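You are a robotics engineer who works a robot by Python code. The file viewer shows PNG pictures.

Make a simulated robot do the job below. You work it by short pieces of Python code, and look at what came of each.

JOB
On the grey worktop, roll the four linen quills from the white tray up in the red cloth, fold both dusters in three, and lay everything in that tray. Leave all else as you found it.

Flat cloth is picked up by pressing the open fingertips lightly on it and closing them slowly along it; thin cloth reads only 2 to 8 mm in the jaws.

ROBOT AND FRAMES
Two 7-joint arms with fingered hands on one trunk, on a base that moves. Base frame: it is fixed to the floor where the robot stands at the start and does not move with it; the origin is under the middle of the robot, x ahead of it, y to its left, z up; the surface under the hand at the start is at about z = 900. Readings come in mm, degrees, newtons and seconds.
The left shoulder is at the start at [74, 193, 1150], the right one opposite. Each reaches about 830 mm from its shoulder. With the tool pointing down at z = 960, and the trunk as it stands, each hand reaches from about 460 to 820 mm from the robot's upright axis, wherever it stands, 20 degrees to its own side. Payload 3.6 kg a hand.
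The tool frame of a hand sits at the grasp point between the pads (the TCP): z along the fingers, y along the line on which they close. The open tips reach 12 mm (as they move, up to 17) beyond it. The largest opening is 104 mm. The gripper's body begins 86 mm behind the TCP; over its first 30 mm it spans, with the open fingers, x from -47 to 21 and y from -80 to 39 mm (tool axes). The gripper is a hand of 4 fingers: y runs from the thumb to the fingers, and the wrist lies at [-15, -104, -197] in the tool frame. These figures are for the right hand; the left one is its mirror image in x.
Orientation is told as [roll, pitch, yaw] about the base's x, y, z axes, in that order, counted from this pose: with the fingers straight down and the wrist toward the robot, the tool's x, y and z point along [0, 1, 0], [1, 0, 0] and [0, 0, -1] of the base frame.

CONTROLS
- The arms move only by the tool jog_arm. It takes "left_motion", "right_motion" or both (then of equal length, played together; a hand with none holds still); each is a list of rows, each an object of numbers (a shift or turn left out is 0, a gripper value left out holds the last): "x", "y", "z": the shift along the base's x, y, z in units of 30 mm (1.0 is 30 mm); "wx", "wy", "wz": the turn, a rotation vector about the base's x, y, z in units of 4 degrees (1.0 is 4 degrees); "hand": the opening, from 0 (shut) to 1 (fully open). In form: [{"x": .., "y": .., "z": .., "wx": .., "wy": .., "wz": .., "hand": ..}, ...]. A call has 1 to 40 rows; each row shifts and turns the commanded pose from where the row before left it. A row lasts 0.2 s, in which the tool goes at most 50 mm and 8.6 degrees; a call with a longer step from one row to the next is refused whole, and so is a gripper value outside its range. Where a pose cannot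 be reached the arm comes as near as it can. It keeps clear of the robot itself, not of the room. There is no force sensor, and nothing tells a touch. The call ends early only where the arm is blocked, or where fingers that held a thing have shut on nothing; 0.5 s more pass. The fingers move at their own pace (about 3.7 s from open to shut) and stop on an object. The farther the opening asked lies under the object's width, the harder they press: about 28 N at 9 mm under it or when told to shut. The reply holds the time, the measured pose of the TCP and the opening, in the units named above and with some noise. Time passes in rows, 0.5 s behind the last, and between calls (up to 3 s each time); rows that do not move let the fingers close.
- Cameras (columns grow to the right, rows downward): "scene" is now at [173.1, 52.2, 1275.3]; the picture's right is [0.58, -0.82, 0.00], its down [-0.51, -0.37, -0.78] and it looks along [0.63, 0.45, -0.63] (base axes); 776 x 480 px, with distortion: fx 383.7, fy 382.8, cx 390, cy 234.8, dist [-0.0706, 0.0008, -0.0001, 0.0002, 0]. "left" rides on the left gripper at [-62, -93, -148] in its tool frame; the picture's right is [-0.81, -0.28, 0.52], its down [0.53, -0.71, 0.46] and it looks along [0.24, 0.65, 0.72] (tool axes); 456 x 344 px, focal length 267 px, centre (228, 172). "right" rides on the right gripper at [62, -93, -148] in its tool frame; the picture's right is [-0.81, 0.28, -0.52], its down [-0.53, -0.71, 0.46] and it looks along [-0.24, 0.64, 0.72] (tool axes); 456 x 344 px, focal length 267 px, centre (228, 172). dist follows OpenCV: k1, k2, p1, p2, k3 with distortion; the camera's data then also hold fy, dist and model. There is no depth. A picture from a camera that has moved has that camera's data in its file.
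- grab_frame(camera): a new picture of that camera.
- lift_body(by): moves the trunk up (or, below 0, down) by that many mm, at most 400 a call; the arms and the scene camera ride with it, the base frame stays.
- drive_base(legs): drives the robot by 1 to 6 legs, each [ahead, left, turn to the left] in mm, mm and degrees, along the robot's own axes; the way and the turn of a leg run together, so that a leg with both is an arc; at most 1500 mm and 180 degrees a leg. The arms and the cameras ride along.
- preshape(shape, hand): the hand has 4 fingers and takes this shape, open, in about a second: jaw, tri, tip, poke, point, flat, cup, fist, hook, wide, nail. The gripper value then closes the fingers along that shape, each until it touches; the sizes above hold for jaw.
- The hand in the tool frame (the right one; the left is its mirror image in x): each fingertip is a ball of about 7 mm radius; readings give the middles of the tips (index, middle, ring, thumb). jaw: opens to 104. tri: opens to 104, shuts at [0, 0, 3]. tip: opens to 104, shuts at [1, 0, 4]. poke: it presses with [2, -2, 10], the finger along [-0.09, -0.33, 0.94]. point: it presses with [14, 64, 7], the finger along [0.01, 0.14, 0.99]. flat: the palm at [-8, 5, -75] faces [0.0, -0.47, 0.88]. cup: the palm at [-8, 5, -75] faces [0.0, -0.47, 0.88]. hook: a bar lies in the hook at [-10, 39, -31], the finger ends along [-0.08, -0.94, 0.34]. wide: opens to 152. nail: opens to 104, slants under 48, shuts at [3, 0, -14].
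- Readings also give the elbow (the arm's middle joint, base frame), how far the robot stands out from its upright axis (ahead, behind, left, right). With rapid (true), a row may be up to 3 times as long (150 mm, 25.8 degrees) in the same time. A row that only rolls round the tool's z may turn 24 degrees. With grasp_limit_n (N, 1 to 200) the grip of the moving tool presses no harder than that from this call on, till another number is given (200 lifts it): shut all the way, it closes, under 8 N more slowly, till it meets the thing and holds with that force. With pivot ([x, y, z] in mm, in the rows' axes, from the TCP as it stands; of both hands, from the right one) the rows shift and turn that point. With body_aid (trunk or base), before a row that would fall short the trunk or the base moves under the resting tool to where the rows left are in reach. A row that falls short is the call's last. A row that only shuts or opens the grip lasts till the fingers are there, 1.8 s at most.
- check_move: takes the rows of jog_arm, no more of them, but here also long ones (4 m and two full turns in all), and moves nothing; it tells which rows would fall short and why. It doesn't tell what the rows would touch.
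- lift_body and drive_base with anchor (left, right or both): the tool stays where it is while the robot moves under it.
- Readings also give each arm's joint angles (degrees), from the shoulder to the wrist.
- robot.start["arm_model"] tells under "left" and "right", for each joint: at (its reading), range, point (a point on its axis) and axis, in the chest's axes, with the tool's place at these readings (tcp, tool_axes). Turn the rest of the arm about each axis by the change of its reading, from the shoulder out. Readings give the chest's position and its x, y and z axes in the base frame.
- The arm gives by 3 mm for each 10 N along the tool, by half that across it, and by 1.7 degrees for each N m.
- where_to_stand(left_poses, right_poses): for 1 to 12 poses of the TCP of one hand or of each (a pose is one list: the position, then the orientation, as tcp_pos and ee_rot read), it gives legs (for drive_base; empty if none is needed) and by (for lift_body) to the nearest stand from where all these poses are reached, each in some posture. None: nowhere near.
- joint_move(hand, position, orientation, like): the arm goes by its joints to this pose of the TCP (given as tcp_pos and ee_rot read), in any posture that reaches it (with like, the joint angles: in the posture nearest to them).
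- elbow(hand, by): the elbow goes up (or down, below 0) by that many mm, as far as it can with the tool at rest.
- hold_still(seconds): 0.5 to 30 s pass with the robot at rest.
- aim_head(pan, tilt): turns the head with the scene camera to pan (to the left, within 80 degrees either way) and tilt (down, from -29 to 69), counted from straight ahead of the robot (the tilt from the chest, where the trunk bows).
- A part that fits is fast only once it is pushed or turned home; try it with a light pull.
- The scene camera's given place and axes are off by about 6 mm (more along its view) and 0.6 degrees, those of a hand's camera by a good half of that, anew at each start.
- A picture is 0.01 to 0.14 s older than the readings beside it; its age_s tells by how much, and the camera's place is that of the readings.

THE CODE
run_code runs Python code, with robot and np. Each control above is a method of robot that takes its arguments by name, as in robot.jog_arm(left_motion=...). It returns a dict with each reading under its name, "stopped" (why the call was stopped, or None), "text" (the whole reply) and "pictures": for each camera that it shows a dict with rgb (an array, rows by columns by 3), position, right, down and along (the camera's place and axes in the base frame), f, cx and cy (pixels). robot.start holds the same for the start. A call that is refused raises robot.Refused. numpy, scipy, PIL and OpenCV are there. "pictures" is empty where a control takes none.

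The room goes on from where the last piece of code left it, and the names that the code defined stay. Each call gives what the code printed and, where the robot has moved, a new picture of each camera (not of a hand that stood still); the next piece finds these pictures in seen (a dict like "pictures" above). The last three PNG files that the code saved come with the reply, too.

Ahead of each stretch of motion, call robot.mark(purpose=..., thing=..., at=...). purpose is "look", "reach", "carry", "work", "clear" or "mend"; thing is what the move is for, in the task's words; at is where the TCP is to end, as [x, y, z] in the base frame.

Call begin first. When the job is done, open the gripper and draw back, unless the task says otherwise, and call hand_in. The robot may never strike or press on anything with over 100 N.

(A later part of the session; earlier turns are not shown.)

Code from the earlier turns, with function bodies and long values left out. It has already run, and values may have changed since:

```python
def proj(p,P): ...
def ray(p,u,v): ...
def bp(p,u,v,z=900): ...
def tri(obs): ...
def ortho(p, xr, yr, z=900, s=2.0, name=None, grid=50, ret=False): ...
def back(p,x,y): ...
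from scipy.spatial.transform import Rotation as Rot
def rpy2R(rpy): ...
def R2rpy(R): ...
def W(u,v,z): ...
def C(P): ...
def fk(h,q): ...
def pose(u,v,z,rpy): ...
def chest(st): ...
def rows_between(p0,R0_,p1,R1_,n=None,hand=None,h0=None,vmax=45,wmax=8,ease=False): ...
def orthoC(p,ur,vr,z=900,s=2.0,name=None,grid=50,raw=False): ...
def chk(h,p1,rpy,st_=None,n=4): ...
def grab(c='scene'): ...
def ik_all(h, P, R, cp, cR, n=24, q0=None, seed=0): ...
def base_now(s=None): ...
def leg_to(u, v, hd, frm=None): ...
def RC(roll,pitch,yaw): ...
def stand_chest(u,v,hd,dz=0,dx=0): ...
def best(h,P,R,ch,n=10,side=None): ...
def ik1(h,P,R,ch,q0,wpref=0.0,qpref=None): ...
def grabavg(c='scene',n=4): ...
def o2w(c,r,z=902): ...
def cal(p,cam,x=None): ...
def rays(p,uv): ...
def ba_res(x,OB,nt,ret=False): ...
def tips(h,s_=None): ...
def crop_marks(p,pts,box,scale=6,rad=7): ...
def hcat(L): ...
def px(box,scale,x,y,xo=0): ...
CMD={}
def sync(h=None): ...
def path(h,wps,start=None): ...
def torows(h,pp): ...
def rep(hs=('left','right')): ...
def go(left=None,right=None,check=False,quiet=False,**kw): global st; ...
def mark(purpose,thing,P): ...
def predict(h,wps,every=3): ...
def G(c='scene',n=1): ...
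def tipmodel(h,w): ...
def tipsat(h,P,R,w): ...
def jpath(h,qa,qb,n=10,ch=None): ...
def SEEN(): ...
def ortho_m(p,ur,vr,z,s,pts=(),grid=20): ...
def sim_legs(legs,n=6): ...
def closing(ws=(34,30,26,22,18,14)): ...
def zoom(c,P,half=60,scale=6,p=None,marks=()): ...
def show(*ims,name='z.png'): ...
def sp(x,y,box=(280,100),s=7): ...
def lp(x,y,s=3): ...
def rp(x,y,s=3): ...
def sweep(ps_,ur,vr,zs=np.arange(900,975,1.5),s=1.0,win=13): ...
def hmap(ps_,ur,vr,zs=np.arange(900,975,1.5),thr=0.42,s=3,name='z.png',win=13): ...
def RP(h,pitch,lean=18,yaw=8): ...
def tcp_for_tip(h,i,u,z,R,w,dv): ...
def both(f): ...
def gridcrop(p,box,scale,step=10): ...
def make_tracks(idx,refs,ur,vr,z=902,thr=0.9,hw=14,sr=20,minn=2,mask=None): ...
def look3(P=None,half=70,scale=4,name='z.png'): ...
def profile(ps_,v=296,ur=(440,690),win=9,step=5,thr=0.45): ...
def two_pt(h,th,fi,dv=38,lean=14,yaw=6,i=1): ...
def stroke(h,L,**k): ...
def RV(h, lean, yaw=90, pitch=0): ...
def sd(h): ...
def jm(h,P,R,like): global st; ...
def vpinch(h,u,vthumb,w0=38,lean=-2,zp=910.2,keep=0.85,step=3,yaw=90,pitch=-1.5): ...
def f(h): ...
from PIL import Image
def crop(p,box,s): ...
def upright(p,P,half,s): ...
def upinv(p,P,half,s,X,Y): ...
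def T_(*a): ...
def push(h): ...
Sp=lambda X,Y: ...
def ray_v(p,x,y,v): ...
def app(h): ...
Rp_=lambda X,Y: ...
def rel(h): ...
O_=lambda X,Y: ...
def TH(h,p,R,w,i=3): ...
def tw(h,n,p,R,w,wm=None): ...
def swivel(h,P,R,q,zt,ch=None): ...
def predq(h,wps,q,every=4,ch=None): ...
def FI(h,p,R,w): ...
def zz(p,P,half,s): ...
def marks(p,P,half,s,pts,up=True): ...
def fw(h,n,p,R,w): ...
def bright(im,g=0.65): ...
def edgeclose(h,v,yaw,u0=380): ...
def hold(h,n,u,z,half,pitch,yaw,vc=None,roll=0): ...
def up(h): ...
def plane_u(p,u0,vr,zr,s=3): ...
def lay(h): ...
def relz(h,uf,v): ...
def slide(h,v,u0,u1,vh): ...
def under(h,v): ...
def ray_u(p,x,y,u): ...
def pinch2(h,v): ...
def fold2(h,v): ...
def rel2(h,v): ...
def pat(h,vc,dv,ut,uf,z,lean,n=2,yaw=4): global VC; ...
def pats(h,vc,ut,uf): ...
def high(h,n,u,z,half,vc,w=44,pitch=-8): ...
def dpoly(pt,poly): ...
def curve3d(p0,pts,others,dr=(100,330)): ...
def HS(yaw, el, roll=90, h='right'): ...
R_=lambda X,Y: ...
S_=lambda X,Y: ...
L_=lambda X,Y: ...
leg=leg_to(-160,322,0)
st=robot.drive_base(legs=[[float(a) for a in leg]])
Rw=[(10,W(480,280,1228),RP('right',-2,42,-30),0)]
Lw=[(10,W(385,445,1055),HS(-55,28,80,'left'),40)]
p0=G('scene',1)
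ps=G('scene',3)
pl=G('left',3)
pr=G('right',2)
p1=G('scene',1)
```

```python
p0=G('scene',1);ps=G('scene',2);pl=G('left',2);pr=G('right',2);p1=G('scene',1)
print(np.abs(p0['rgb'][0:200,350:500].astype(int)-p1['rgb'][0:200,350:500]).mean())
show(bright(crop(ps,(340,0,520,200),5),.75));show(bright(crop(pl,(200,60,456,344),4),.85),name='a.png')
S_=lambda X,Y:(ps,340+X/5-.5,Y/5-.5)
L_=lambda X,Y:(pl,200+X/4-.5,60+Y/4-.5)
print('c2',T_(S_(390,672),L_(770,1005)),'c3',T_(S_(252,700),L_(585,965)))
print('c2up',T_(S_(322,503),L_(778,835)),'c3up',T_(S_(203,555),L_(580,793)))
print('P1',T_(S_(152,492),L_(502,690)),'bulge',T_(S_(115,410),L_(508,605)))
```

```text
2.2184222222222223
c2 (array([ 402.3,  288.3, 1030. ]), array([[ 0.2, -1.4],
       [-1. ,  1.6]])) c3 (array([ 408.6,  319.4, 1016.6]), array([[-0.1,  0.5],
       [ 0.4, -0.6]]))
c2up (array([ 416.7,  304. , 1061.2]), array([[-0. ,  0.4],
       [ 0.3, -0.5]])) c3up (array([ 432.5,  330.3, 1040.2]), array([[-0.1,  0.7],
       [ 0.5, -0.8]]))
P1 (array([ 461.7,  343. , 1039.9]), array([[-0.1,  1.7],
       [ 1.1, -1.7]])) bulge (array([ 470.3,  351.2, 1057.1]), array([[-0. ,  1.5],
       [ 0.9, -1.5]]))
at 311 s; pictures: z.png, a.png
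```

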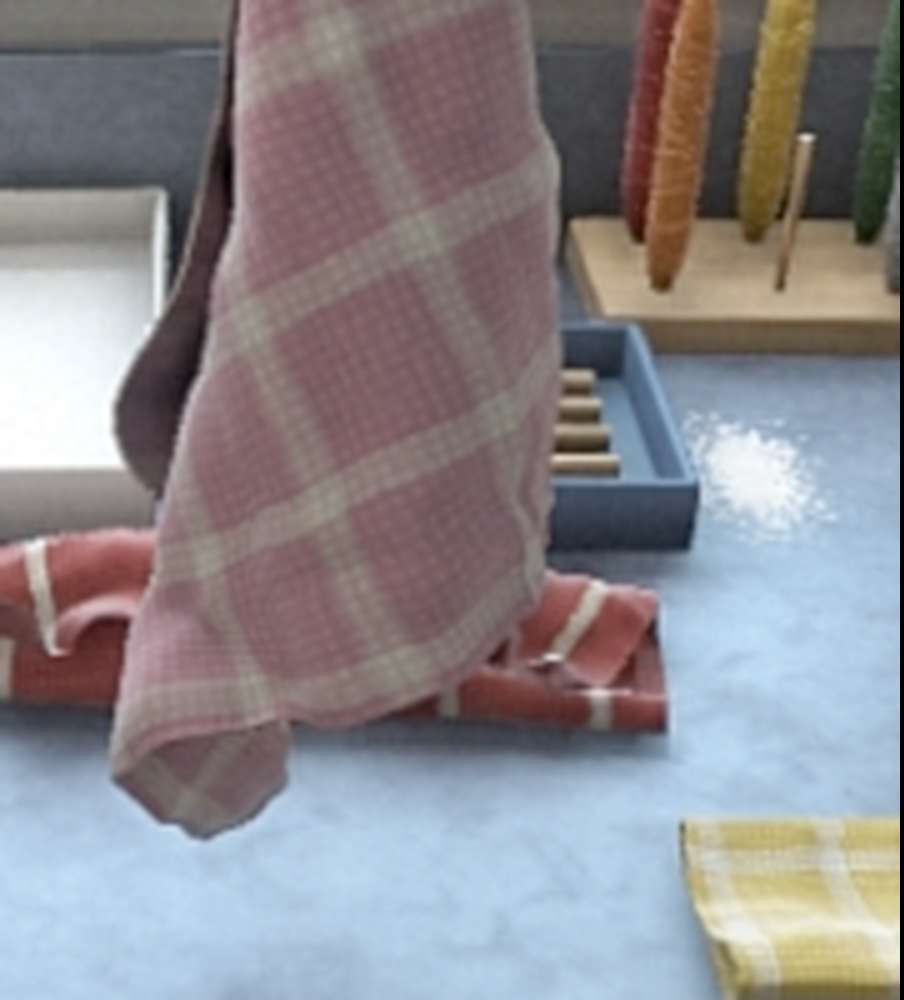

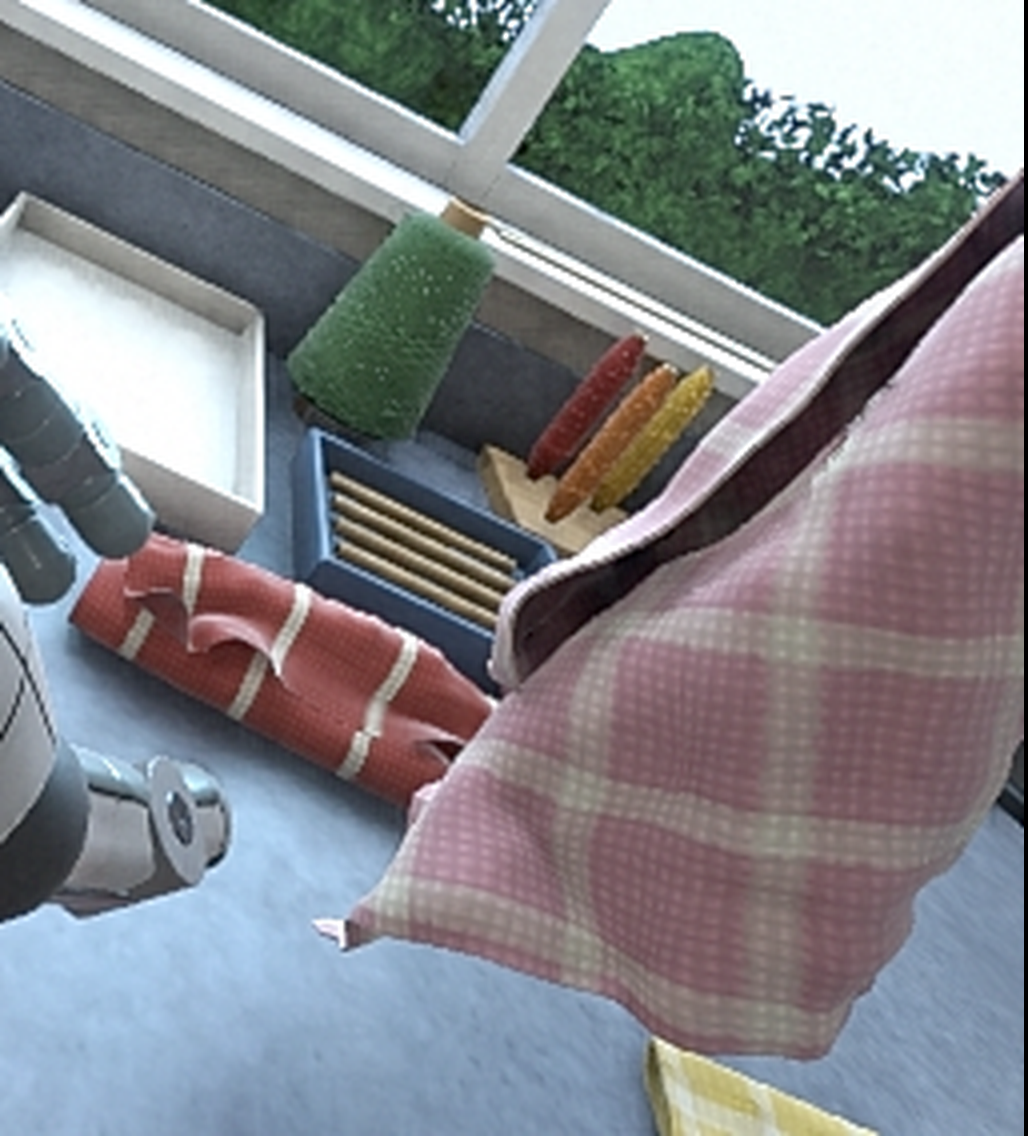

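```python
Spoly=np.array([S_(X,Y)[1:] for X,Y in [(234,0),(222,90),(205,190),(178,280),(140,345),(117,400),(120,445),(140,478),(158,500)]])
Lp=[L_(X,Y)[1:] for X,Y in [(1020,180),(920,275),(830,380),(750,455),(660,530),(580,565),(525,590),(508,625),(512,660),(505,690)]]
print(curve3d(pl,Lp,[(ps,Spoly)],dr=(170,340)))
print(C(pl['position']),C(ps['position']))
for z in (1040,1060,1080):
    print(z,[np.round(C(bp(p,x,y,z))[:2]).tolist() for p,x,y in (S_(160,520),S_(175,430),S_(205,340),S_(228,230))],[np.round(C(bp(p,x,y,z))[:2]).tolist() for p,x,y in (L_(490,715),L_(560,650),L_(640,590),L_(740,535))])
print('c3 up2',T_(S_(247,325),L_(787,640)))
show(bright(crop(pl,(300,180,380,260),11),.7),bright(crop(ps,(350,50,400,120),12),.7))
```

```text
[[ 453.2  336.3 1182.6   37.5]
 [ 470.6  327.1 1161.7   15.4]
 [ 474.4  324.  1135.4    0.1]
 [ 472.4  327.7 1113.8    0.1]
 [ 467.5  335.3 1090.4    0. ]
 [ 466.8  345.1 1074.3    0. ]
 [ 469.4  350.4 1061.2    0.1]
 [ 465.9  350.1 1052.4    0. ]
 [ 461.4  345.9 1046.6    0.1]
 [ 462.1  341.6 1037.8    1.6]]
[ 242.6  477.  1163.6] [  26.2  323.4 1258.8]
1040 [[452.0, 341.0], [500.0, 338.0], [557.0, 330.0], [641.0, 324.0]] [[445.0, 351.0], [491.0, 320.0], [556.0, 270.0], [665.0, 181.0]]
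1060 [[413.0, 339.0], [457.0, 336.0], [508.0, 330.0], [585.0, 324.0]] [[412.0, 372.0], [451.0, 345.0], [506.0, 304.0], [597.0, 229.0]]
1080 [[374.0, 338.0], [414.0, 335.0], [460.0, 329.0], [528.0, 324.0]] [[379.0, 392.0], [410.0, 370.0], [455.0, 337.0], [528.0, 277.0]]
c3 up2 (array([ 433.8,  319.9, 1093.2]), array([[ 0. ,  0.6],
       [ 0.3, -0.6]]))
at 311 s; pictures: z.png
```

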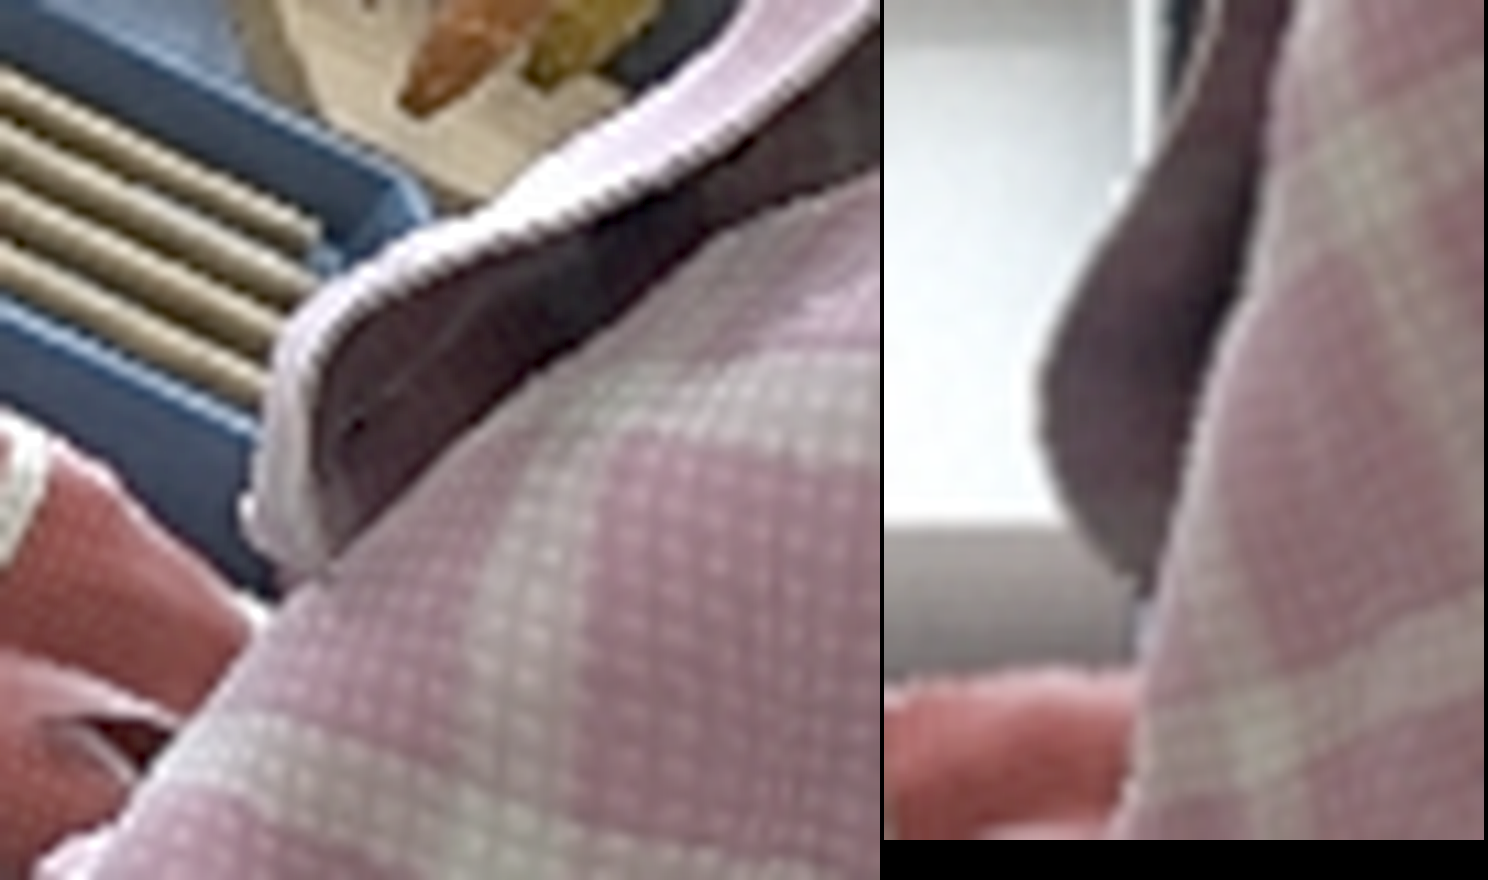

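```python
RG=HS(-68,14,88,'left')
Lw=[tw('left',5,(436,356,1061),RG,32)]
predict('left',Lw,2)
mark('reach','pink duster corner',Lw[-1][1])
ok=go(left=Lw)
ps=G('scene',2);pl=G('left',2);pr=G('right',2)
Q=[W(461,343,1060),W(476,336,1057),W(469.4,350.4,1061.2),W(462.1,341.6,1037.8)]
a,o1=marks(pl,W(465,343,1058),55,8,Q);b,o2=marks(ps,W(460,343,1058),40,10,Q);show(bright(a,.7),bright(b,.7));print(o1,o2)
```

```text
0 [ 399.3  429.4 1056.4] [84.0, 62.0, -57.0, 131.0, 19.0, -51.0, 129.0] 0.0 elb [  60.1  778.5 1064.1] wr [ 212.   537.2 1114.3]
2 [ 428.   398.2 1059.3] [84.0, 55.0, -57.0, 122.0, 20.0, -43.0, 129.0] 0.0 elb [  84.9  756.5 1048. ] wr [ 248.9  524.6 1104.1]
4 [ 456.7  367.  1062.2] [85.0, 48.0, -58.0, 113.0, 22.0, -35.0, 129.0] 0.0 elb [ 108.8  730.7 1035. ] wr [ 287.   509.8 1092. ]
end [85.0, 48.0, -58.0, 113.0, 22.0, -35.0, 129.0] [ 108.8  730.7 1035. ] [ 287.   509.8 1092. ]
left tcp [ 457.2  367.  1062.4] rpy [-76.1  -1.8  21.3] w 32.3 err [ 0.5 -0.   0.2] elbow [ 109.6  731.5 1036. ] q [86.0, 48.0, -58.0, 113.0, 22.0, -34.0, 129.0]
   tips [[481.0, 370.4, 1067.8], [479.0, 374.3, 1051.6], [477.7, 381.5, 1037.3], [436.1, 355.7, 1060.7]]
t 312.5 chest z 1159.7 stopped None
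(193, 179) (329, 45)
at 313 s; pictures: scene, left, z.png
```

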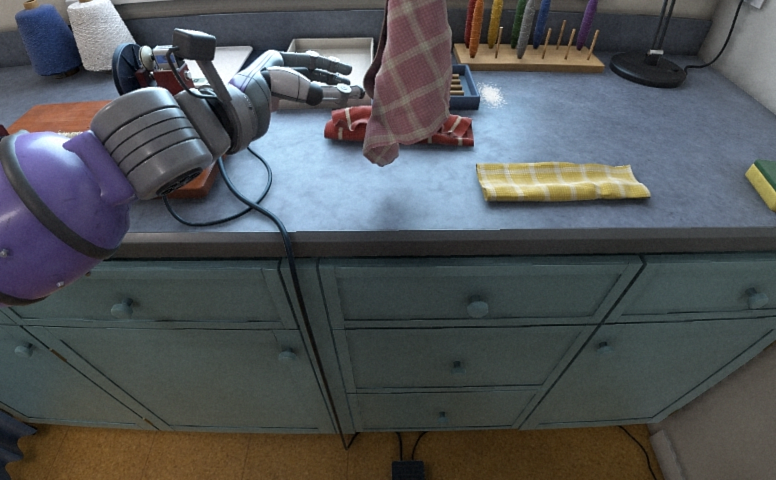

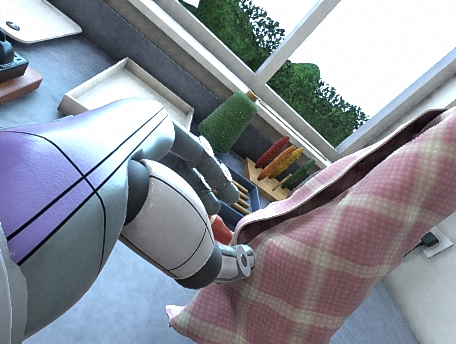

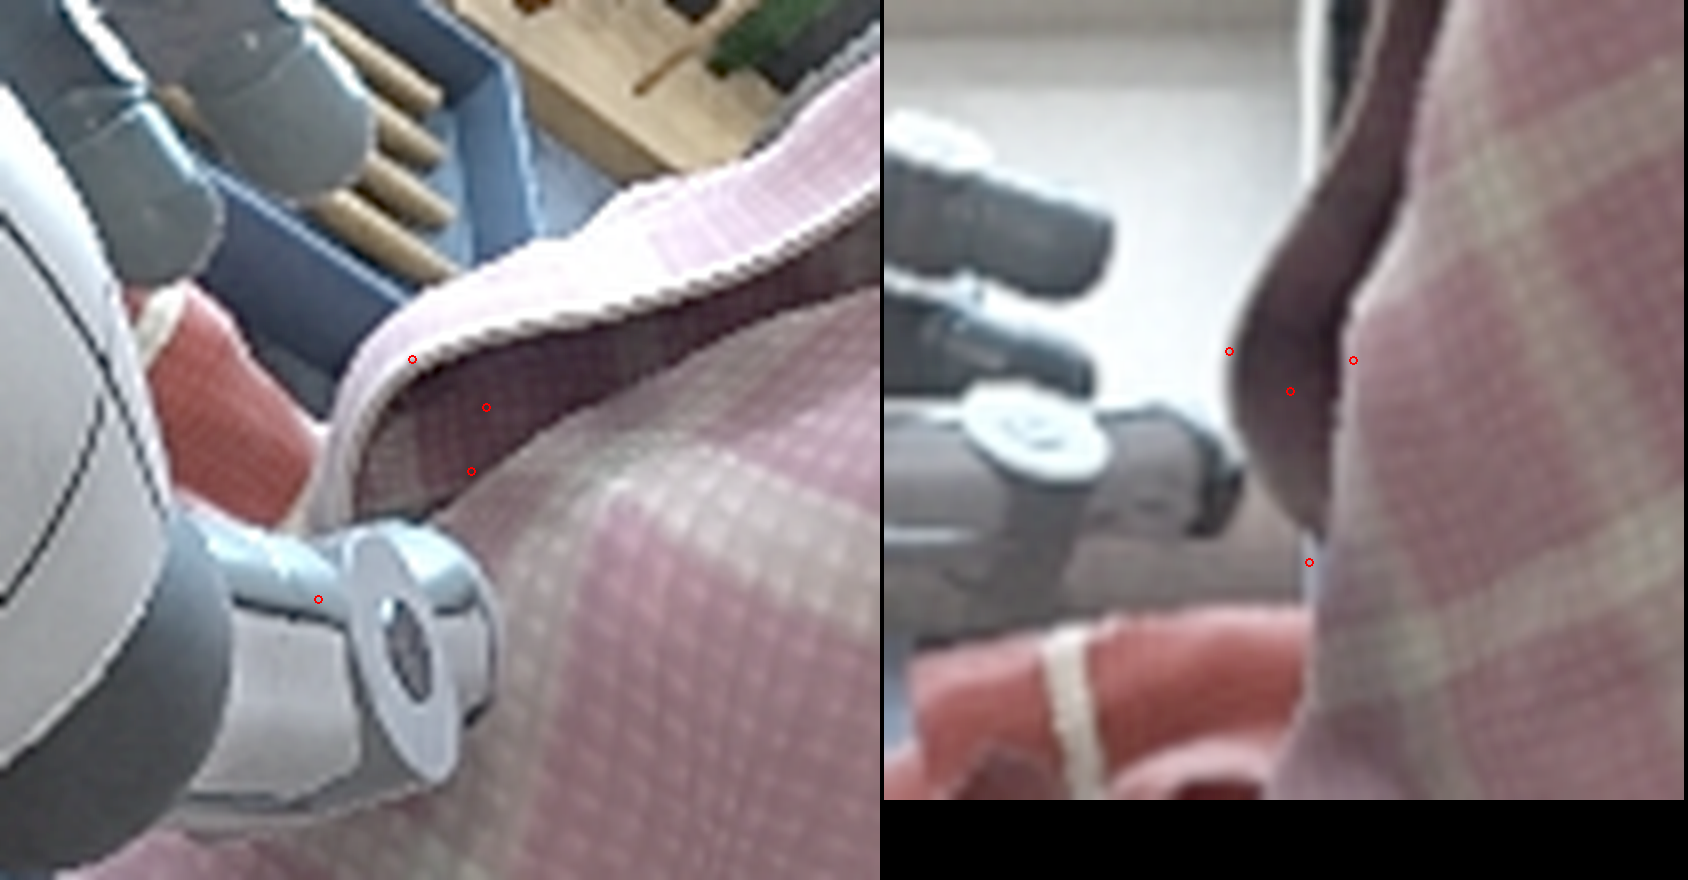

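```python
Lw=[tw('left',3,(462,344.5,1061),RG,30),tw('left',2,(477,337,1058),RG,22),tw('left',2,(479,336,1057),RG,11),tw('left',2,(479,336,1057),RG,0),(2,None,None,0)]
mark('reach','pink duster corner',Lw[-2][1])
ok=go(left=Lw)
ps=G('scene',2);pl=G('left',2);pr=G('right',2)
a,o1=marks(pl,W(480,340,1058),70,6,[]);b,o2=marks(ps,W(470,343,1058),45,9,[]);show(bright(a,.7),bright(b,.7));print(o1,o2)
```

```text
left tcp [ 485.7  342.3 1058.3] rpy [-76.1  -1.9  21.4] w 0.0 err [0.4 0.7 0.3] elbow [ 133.3  701.5 1028. ] q [87.0, 41.0, -59.0, 105.0, 22.0, -34.0, 126.0]
   tips [[491.6, 339.0, 1064.6], [488.8, 342.5, 1046.6], [483.9, 349.2, 1031.2], [479.5, 335.6, 1056.9]]
t 315.4 chest z 1159.8 stopped None
(161, 162) (324, 36)
at 317 s; pictures: scene, left, z.png
```

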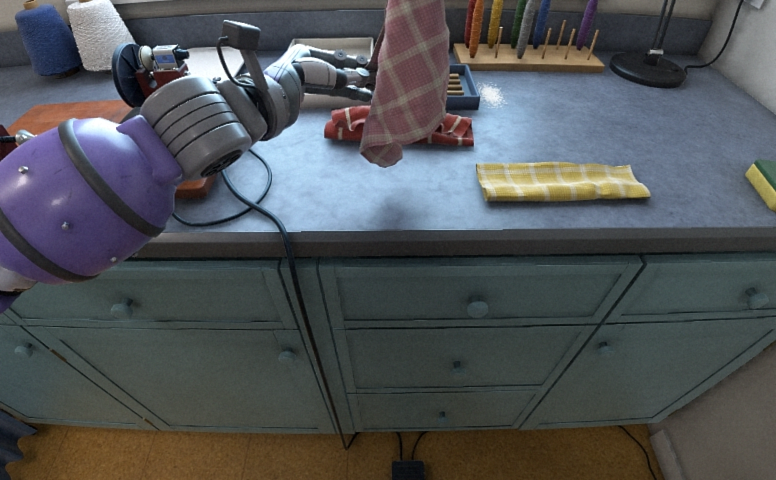

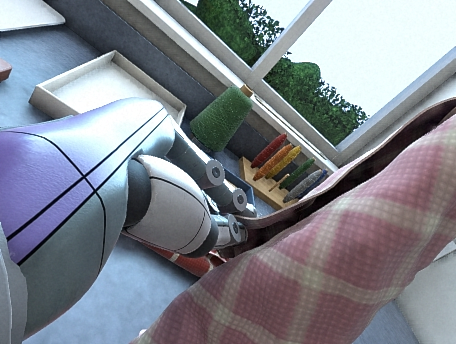

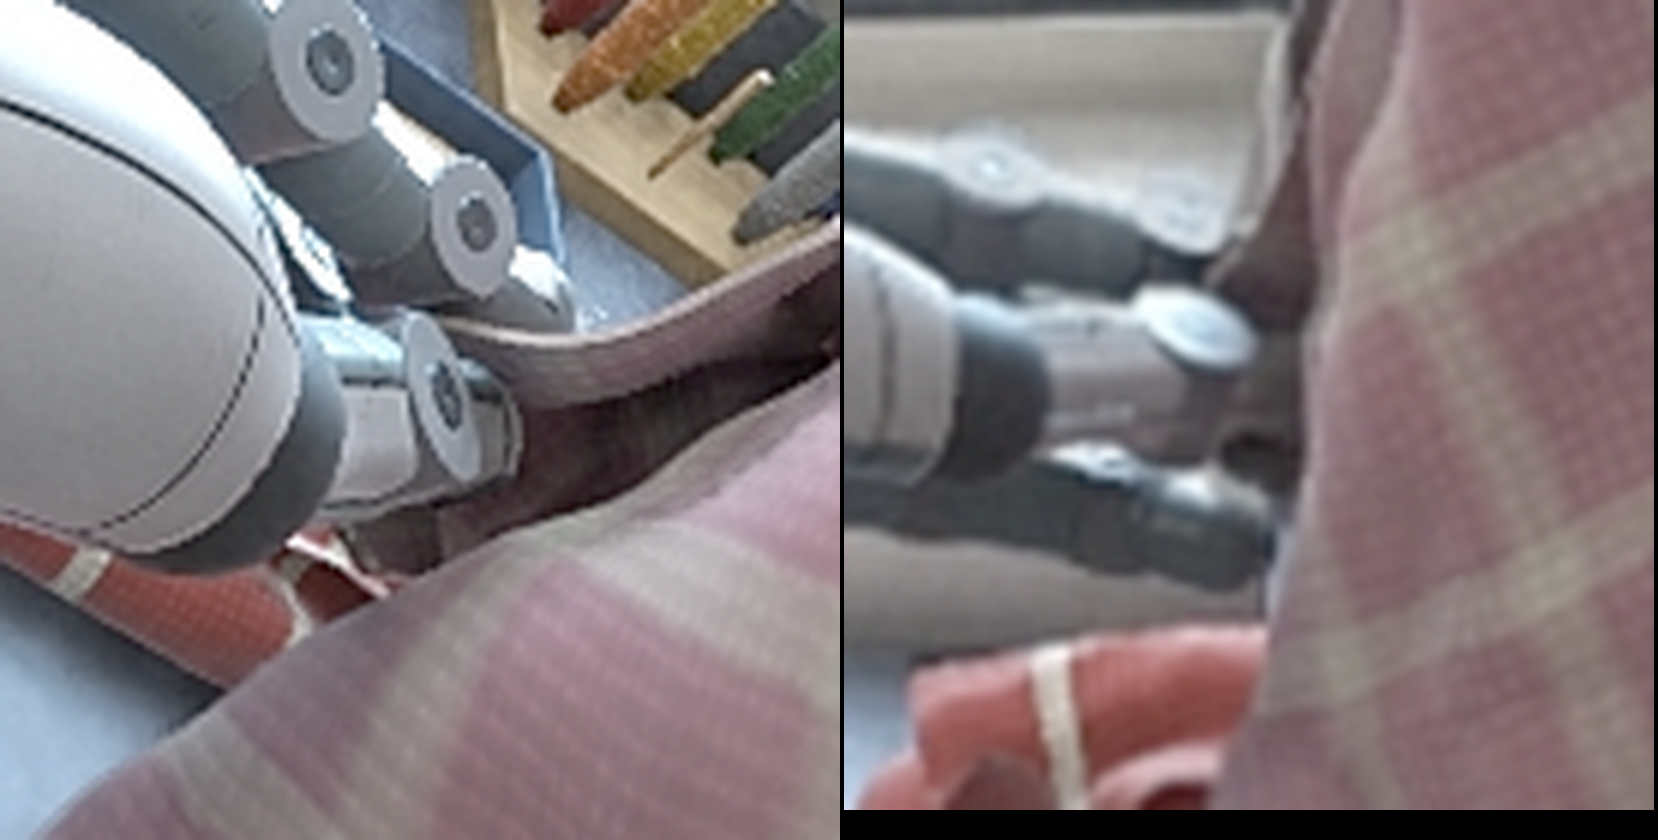

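```python
def slerpR(Ra,Rb,t): return Ra@Rot.from_rotvec(Rot.from_matrix(Ra.T@Rb).as_rotvec()*t).as_matrix()
RLe=RC(0,-42,-22);RRe=RC(0,-35,58)
Lw=[];Rw=[]
p0l,p0r=C(CMD['left'][0]),C(CMD['right'][0]);m0=(p0l+p0r)/2;m1=np.array([470,325,1165.]);a0=np.arctan2(p0l[2]-p0r[2],p0l[1]-p0r[1]);d0=np.linalg.norm(p0l-p0r);print(d0,np.degrees(a0))
for t in (0.25,0.5,0.75,1):
    m=m0+(m1-m0)*t;a=a0*(1-t);d=(d0-10*np.sin(np.pi*t)-4*t)/2;e=np.array([0,np.cos(a),np.sin(a)])*d
    Lw.append((4,W(*(m+e)),slerpR(CMD['left'][1],RLe,t),0));Rw.append((4,W(*(m-e)),slerpR(CMD['right'][1],RRe,t),0))
for h,w_ in (('left',Lw),('right',Rw)): predict(h,w_,5)
mark('work','pink duster',Lw[-1][1])
ok=go(left=Lw,right=Rw)
```

```text
180.89402975222814 -70.08186692919028
0 [ 483.6  348.4 1063.1] [90.0, 43.0, -60.0, 106.0, 23.0, -35.0, 123.0] 0.0 elb [ 133.1  708.7 1040. ] wr [ 313.9  490.1 1097.6]
5 [ 477.8  377.5 1092.3] [103.0, 49.0, -69.0, 110.0, 29.0, -38.0, 104.0] 0.0 elb [ 130.8  733.6 1095.6] wr [ 305.3  508.6 1148.1]
10 [ 474.   399.5 1126.5] [116.0, 52.0, -76.0, 112.0, 34.0, -42.0, 83.0] 0.0 elb [ 127.8  743.  1141.9] wr [ 294.7  513.1 1197.3]
15 [ 470.   413.4 1165. ] [127.0, 52.0, -82.0, 113.0, 37.0, -46.0, 63.0] 0.0 elb [ 126.   742.6 1181.3] wr [ 281.2  505.8 1241.7]
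end [127.0, 52.0, -82.0, 113.0, 37.0, -46.0, 63.0] [ 126.   742.6 1181.3] [ 281.2  505.8 1241.7]
0 [ 480.   275.  1225.6] [139.0, 35.0, -80.0, 93.0, 66.0, -70.0, 101.0] 0.0 elb [ 162.9  -27.5 1243.8] wr [ 312.7  195.7 1351.2]
5 [ 478.2  254.7 1210.2] [134.0, 45.0, -79.0, 97.0, 69.0, -51.0, 70.0] 0.0 elb [ 142.5  -68.2 1214.1] wr [ 320.4  136.3 1315.7]
10 [ 474.   241.6 1189.8] [126.0, 48.0, -75.0, 93.0, 91.0, -39.0, 23.0] 0.0 elb [ 134.1  -84.4 1184.9] wr [ 343.    88.2 1286.6]
15 [ 470.   236.6 1165. ] [116.0, 45.0, -63.0, 83.0, 113.0, -47.0, -27.0] 0.0 elb [ 147.9  -72.1 1149.9] wr [ 377.4   60.1 1266.6]
end [116.0, 45.0, -63.0, 83.0, 113.0, -47.0, -27.0] [ 147.9  -72.1 1149.9] [ 377.4   60.1 1266.6]
left tcp [ 469.2  413.6 1165.5] rpy [  0.2 -41.7 -22.1] w 0.0 err [-0.8  0.1  0.5] elbow [ 125.   742.8 1188. ] q [129.0, 52.0, -84.0, 113.0, 38.0, -46.0, 64.0]
   tips [[468.5, 401.7, 1163.5], [477.4, 422.3, 1164.4], [479.4, 439.7, 1165.8], [468.0, 414.6, 1159.4]]
right tcp [ 468.7  238.  1165.6] rpy [  0.1 -35.1  57.8] w 0.0 err [-1.3  1.5  0.6] elbow [ 146.7  -73.3 1152. ] q [117.0, 45.0, -64.0, 84.0, 114.0, -47.0, -27.0]
   tips [[464.5, 246.0, 1163.4], [480.4, 236.9, 1163.3], [491.5, 223.2, 1166.0], [467.2, 234.6, 1160.1]]
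t 320.7 chest z 1159.1 stopped None
at 321 s; pictures: scene, right, left
```

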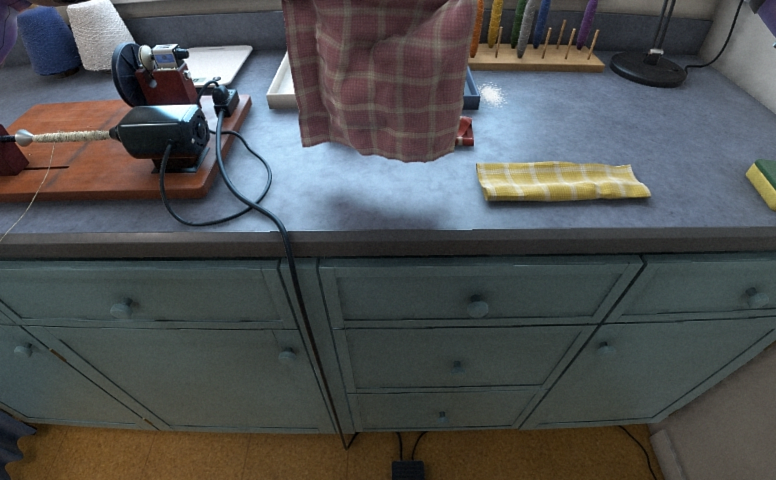

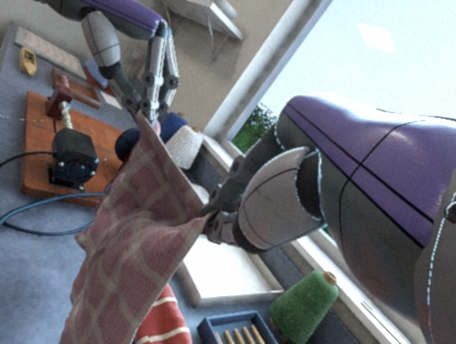

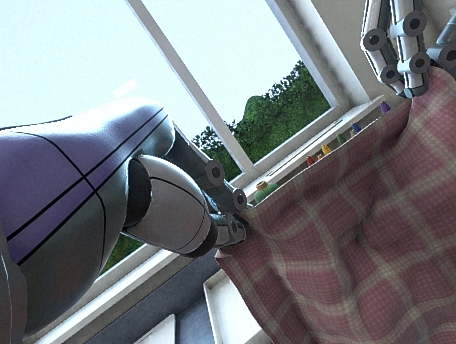

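```python
ps=G('scene',3);pl=G('left',3);pr=G('right',3)
show(*[plane_u(p,470,(180,480),(900,1210),2) for p in (pl,ps)])
show(bright(crop(pl,(346,20,456,170),6),.65),bright(crop(pr,(130,160,270,310),6),.65),name='a.png')
```

```text
at 321 s; pictures: z.png, a.png
```

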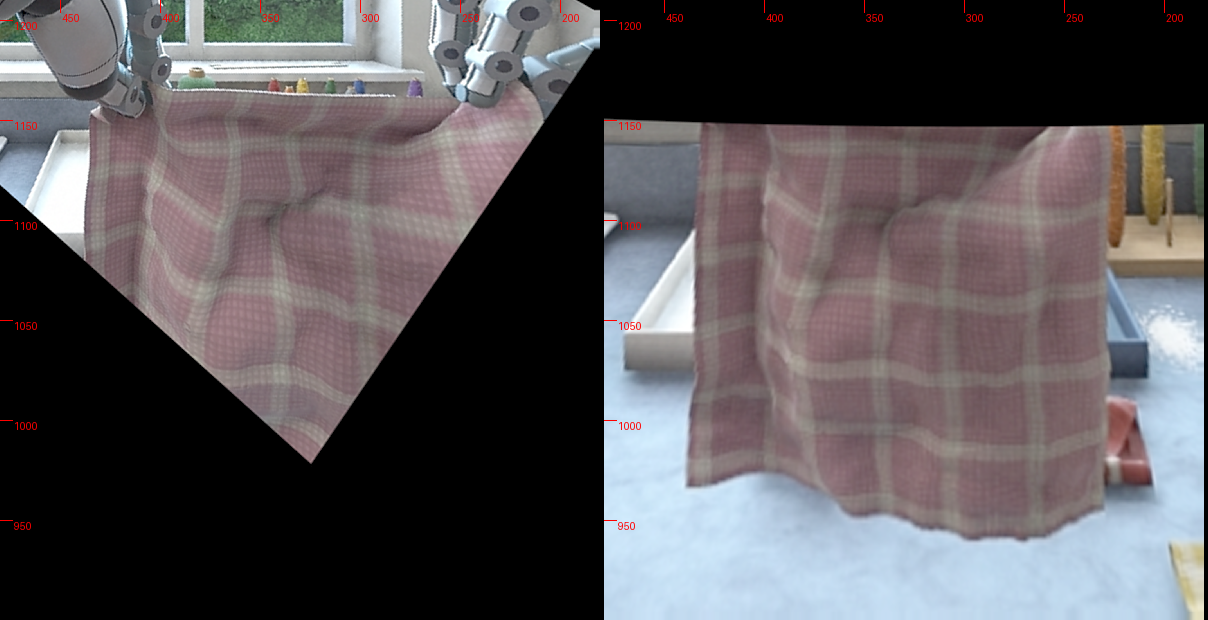

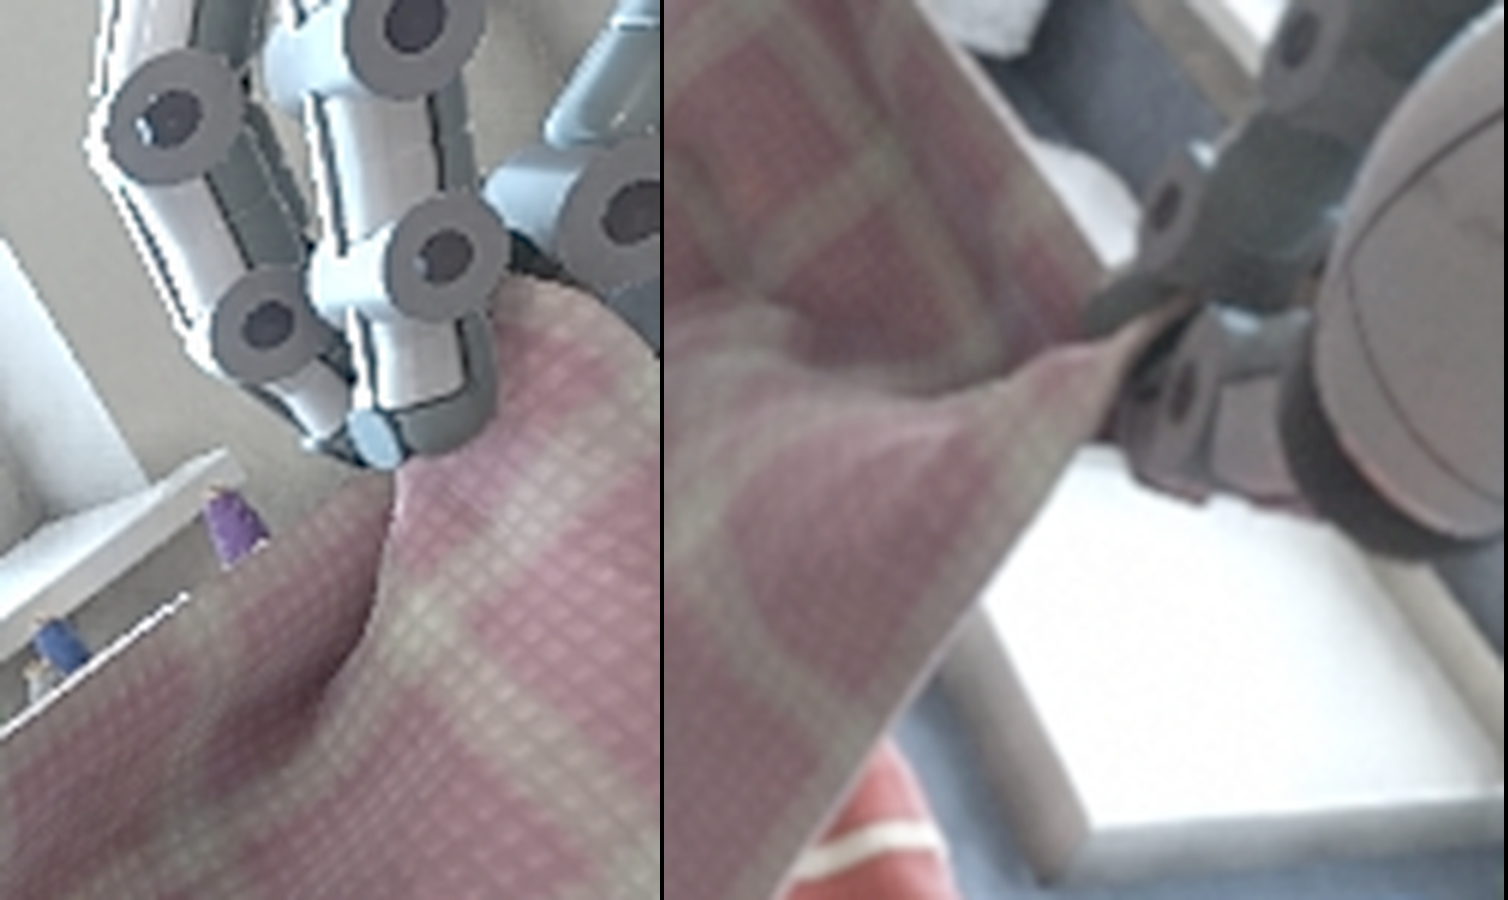

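```python
def Lh(n,u,z,v=414,p=-30,y=-18): return (n,W(u,v,z),RC(0,p,y),0)
def Rh(n,u,z,v=235,p=-35,y=60): return (n,W(u,v,z),RC(0,p,y),0)
Lw=[Lh(4,375,1160,p=-40),Lh(3,342,1110,p=-36),Lh(4,338,1010,p=-30),Lh(4,400,985,p=-22,y=-16),Lh(6,495,968,p=-16,y=-14)]
Rw=[Rh(4,375,1160),Rh(3,342,1110),Rh(4,338,1010,y=66),Rh(4,400,985,y=72),Rh(6,495,968,p=-32,y=76)]
for h,w_ in (('left',Lw),('right',Rw)): predict(h,w_,5)
mark('work','pink duster',Lw[-1][1])
ok=go(left=Lw,right=Rw)
ps=G('scene',4);pl=G('left',4);pr=G('right',4)
c,o3=marks(ps,W(440,325,920),120,5,[]);show(c);print(o3)
```

```text
0 [ 440.5  413.7 1164.7] [129.0, 54.0, -83.0, 120.0, 36.0, -51.0, 67.0] 0.0 elb [ 114.6  751.9 1187.7] wr [ 250.7  502.5 1243.2]
5 [ 348.1  414.  1131.2] [129.0, 59.0, -82.0, 140.0, 36.0, -67.0, 76.0] 0.0 elb [  93.   769.5 1184. ] wr [ 159.9  490.8 1224.8]
10 [ 338.  414. 1010.] [114.0, 59.0, -89.0, 141.0, 20.0, -67.0, 80.0] 0.0 elb [  96.9  768.5 1132.8] wr [ 162.7  486.6 1128.6]
15 [415.7 414.  981.1] [116.0, 50.0, -90.0, 120.0, 33.0, -60.0, 71.0] 0.0 elb [ 134.8  735.8 1135.2] wr [ 257.7  473.8 1127.8]
20 [495. 414. 968.] [118.0, 40.0, -91.0, 97.0, 45.0, -53.0, 59.0] 0.0 elb [ 169.8  693.5 1139.9] wr [ 348.4  465.9 1128.9]
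end [118.0, 40.0, -91.0, 97.0, 45.0, -53.0, 59.0] [ 169.8  693.5 1139.9] [ 348.4  465.9 1128.9]
0 [ 440.5  236.  1164.7] [117.0, 50.0, -64.0, 91.0, 113.0, -45.0, -23.0] 0.0 elb [ 130.1  -91.2 1151.2] wr [ 349.4   58.7 1266.3]
5 [ 348.1  235.  1131.2] [113.0, 64.0, -65.0, 116.0, 109.0, -37.0, -14.0] 0.0 elb [  67.5 -139.2 1142.1] wr [ 261.7   55.4 1232.9]
10 [ 338.  235. 1010.] [93.0, 65.0, -65.0, 115.0, 120.0, -30.0, -42.0] 0.0 elb [  52.4 -141.4 1091.1] wr [ 270.8   47.4 1111.7]
15 [415.7 235.  981.1] [92.0, 49.0, -61.0, 87.0, 129.0, -47.0, -61.0] 0.0 elb [ 113.8  -88.7 1059.4] wr [ 371.    41.7 1084.5]
20 [495. 235. 968.] [100.0, 31.0, -61.0, 52.0, 130.0, -64.0, -74.0] 0.0 elb [ 178.4   -9.3 1070.9] wr [ 462.8   44.  1080. ]
end [100.0, 31.0, -61.0, 52.0, 130.0, -64.0, -74.0] [ 178.4   -9.3 1070.9] [ 462.8   44.  1080. ]
left tcp [494.8 414.3 968.1] rpy [ -0.1 -15.9 -13.8] w 0.0 err [-0.2  0.3  0.1] elbow [ 170.4  693.2 1149. ] q [120.0, 40.0, -94.0, 97.0, 45.0, -52.0, 61.0]
   tips [[494.6, 402.7, 964.7], [500.8, 424.3, 965.2], [501.3, 441.5, 968.4], [491.0, 415.7, 963.3]]
right tcp [494.5 235.9 968.5] rpy [ -0.1 -31.9  76.1] w 0.0 err [-0.5  0.9  0.5] elbow [ 178.5   -9.2 1072. ] q [100.0, 31.0, -61.0, 53.0, 130.0, -64.0, -74.0]
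   tips [[488.0, 242.0, 966.0], [506.2, 239.6, 966.3], [520.8, 228.9, 969.0], [496.0, 232.1, 962.9]]
t 326.1 chest z 1160.3 stopped None
(265, 67)
at 326 s; pictures: scene, right, left, z.png
```

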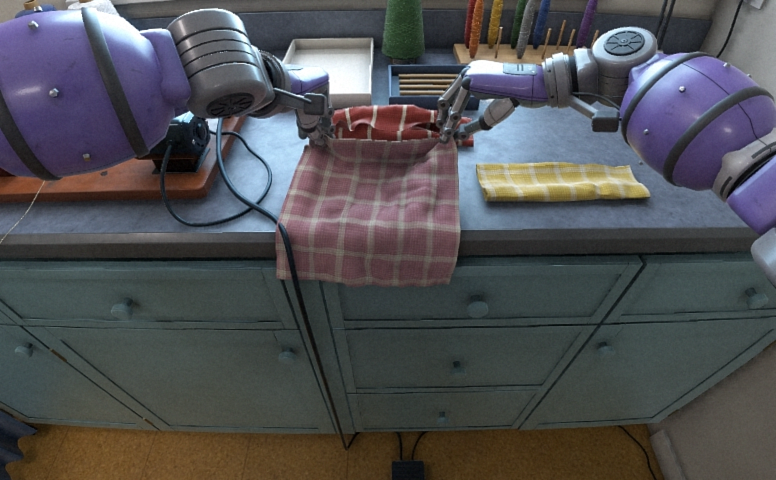

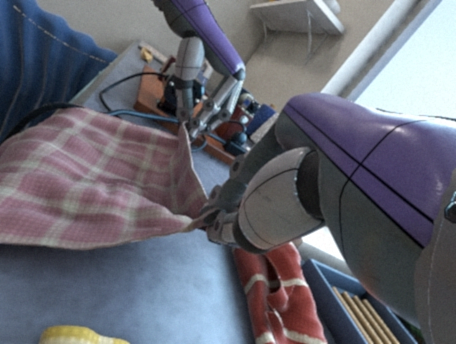

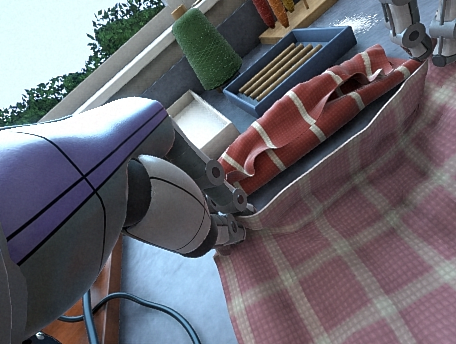

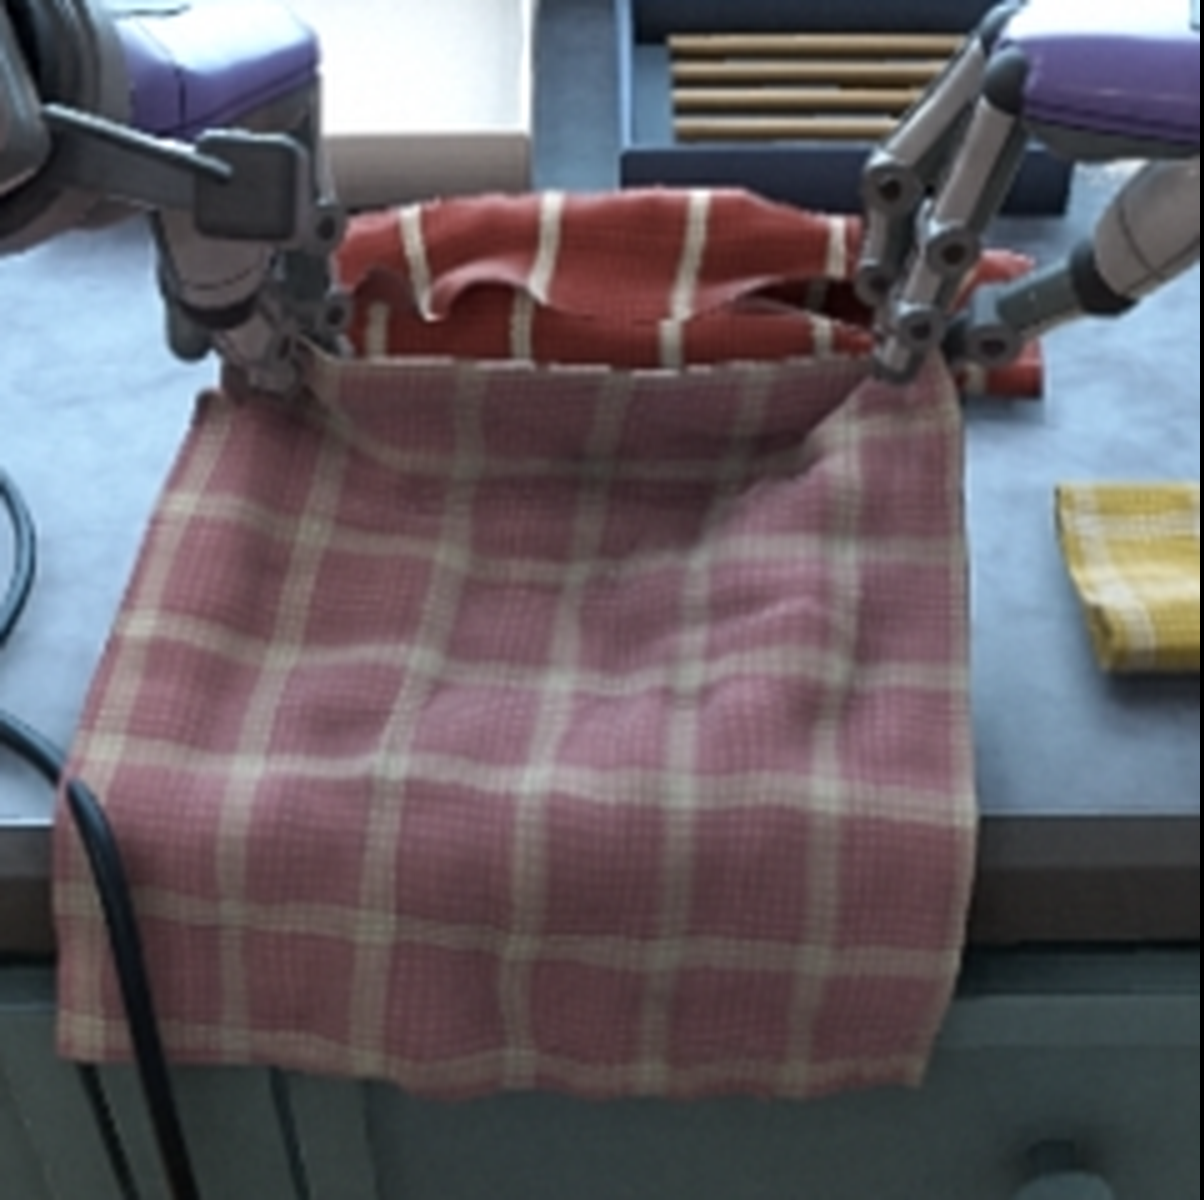

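```python
import inspect
ps=G('scene',4);pl=G('left',3);pr=G('right',3)
rep()
Image.fromarray(ps['rgb']).resize((1552,960),Image.LANCZOS).save('s.png')
show(np.array(Image.fromarray(pl['rgb']).resize((912,688),Image.LANCZOS)),np.array(Image.fromarray(pr['rgb']).resize((912,688),Image.LANCZOS)),name='h.png')
orthoC(ps,(330,700),(130,560),z=903,s=2.5,name='o.png')
```

```text
left tcp [494.8 414.3 968.1] rpy [ -0.1 -15.9 -13.8] w 0.0 err [-0.2  0.3  0.1] elbow [ 170.4  693.2 1149. ] q [120.0, 40.0, -94.0, 97.0, 45.0, -52.0, 61.0]
   tips [[494.6, 402.7, 964.7], [500.8, 424.3, 965.2], [501.3, 441.5, 968.4], [491.0, 415.7, 963.3]]
right tcp [494.5 235.9 968.5] rpy [ -0.1 -31.9  76.1] w 0.0 err [-0.5  0.9  0.5] elbow [ 178.5   -9.2 1072. ] q [100.0, 31.0, -61.0, 53.0, 130.0, -64.0, -74.0]
   tips [[488.0, 242.0, 966.0], [506.2, 239.6, 966.3], [520.8, 228.9, 969.0], [496.0, 232.1, 962.9]]
t 326.1 chest z 1160.3 stopped None
at 326 s; pictures: s.png, h.png, o.png
```

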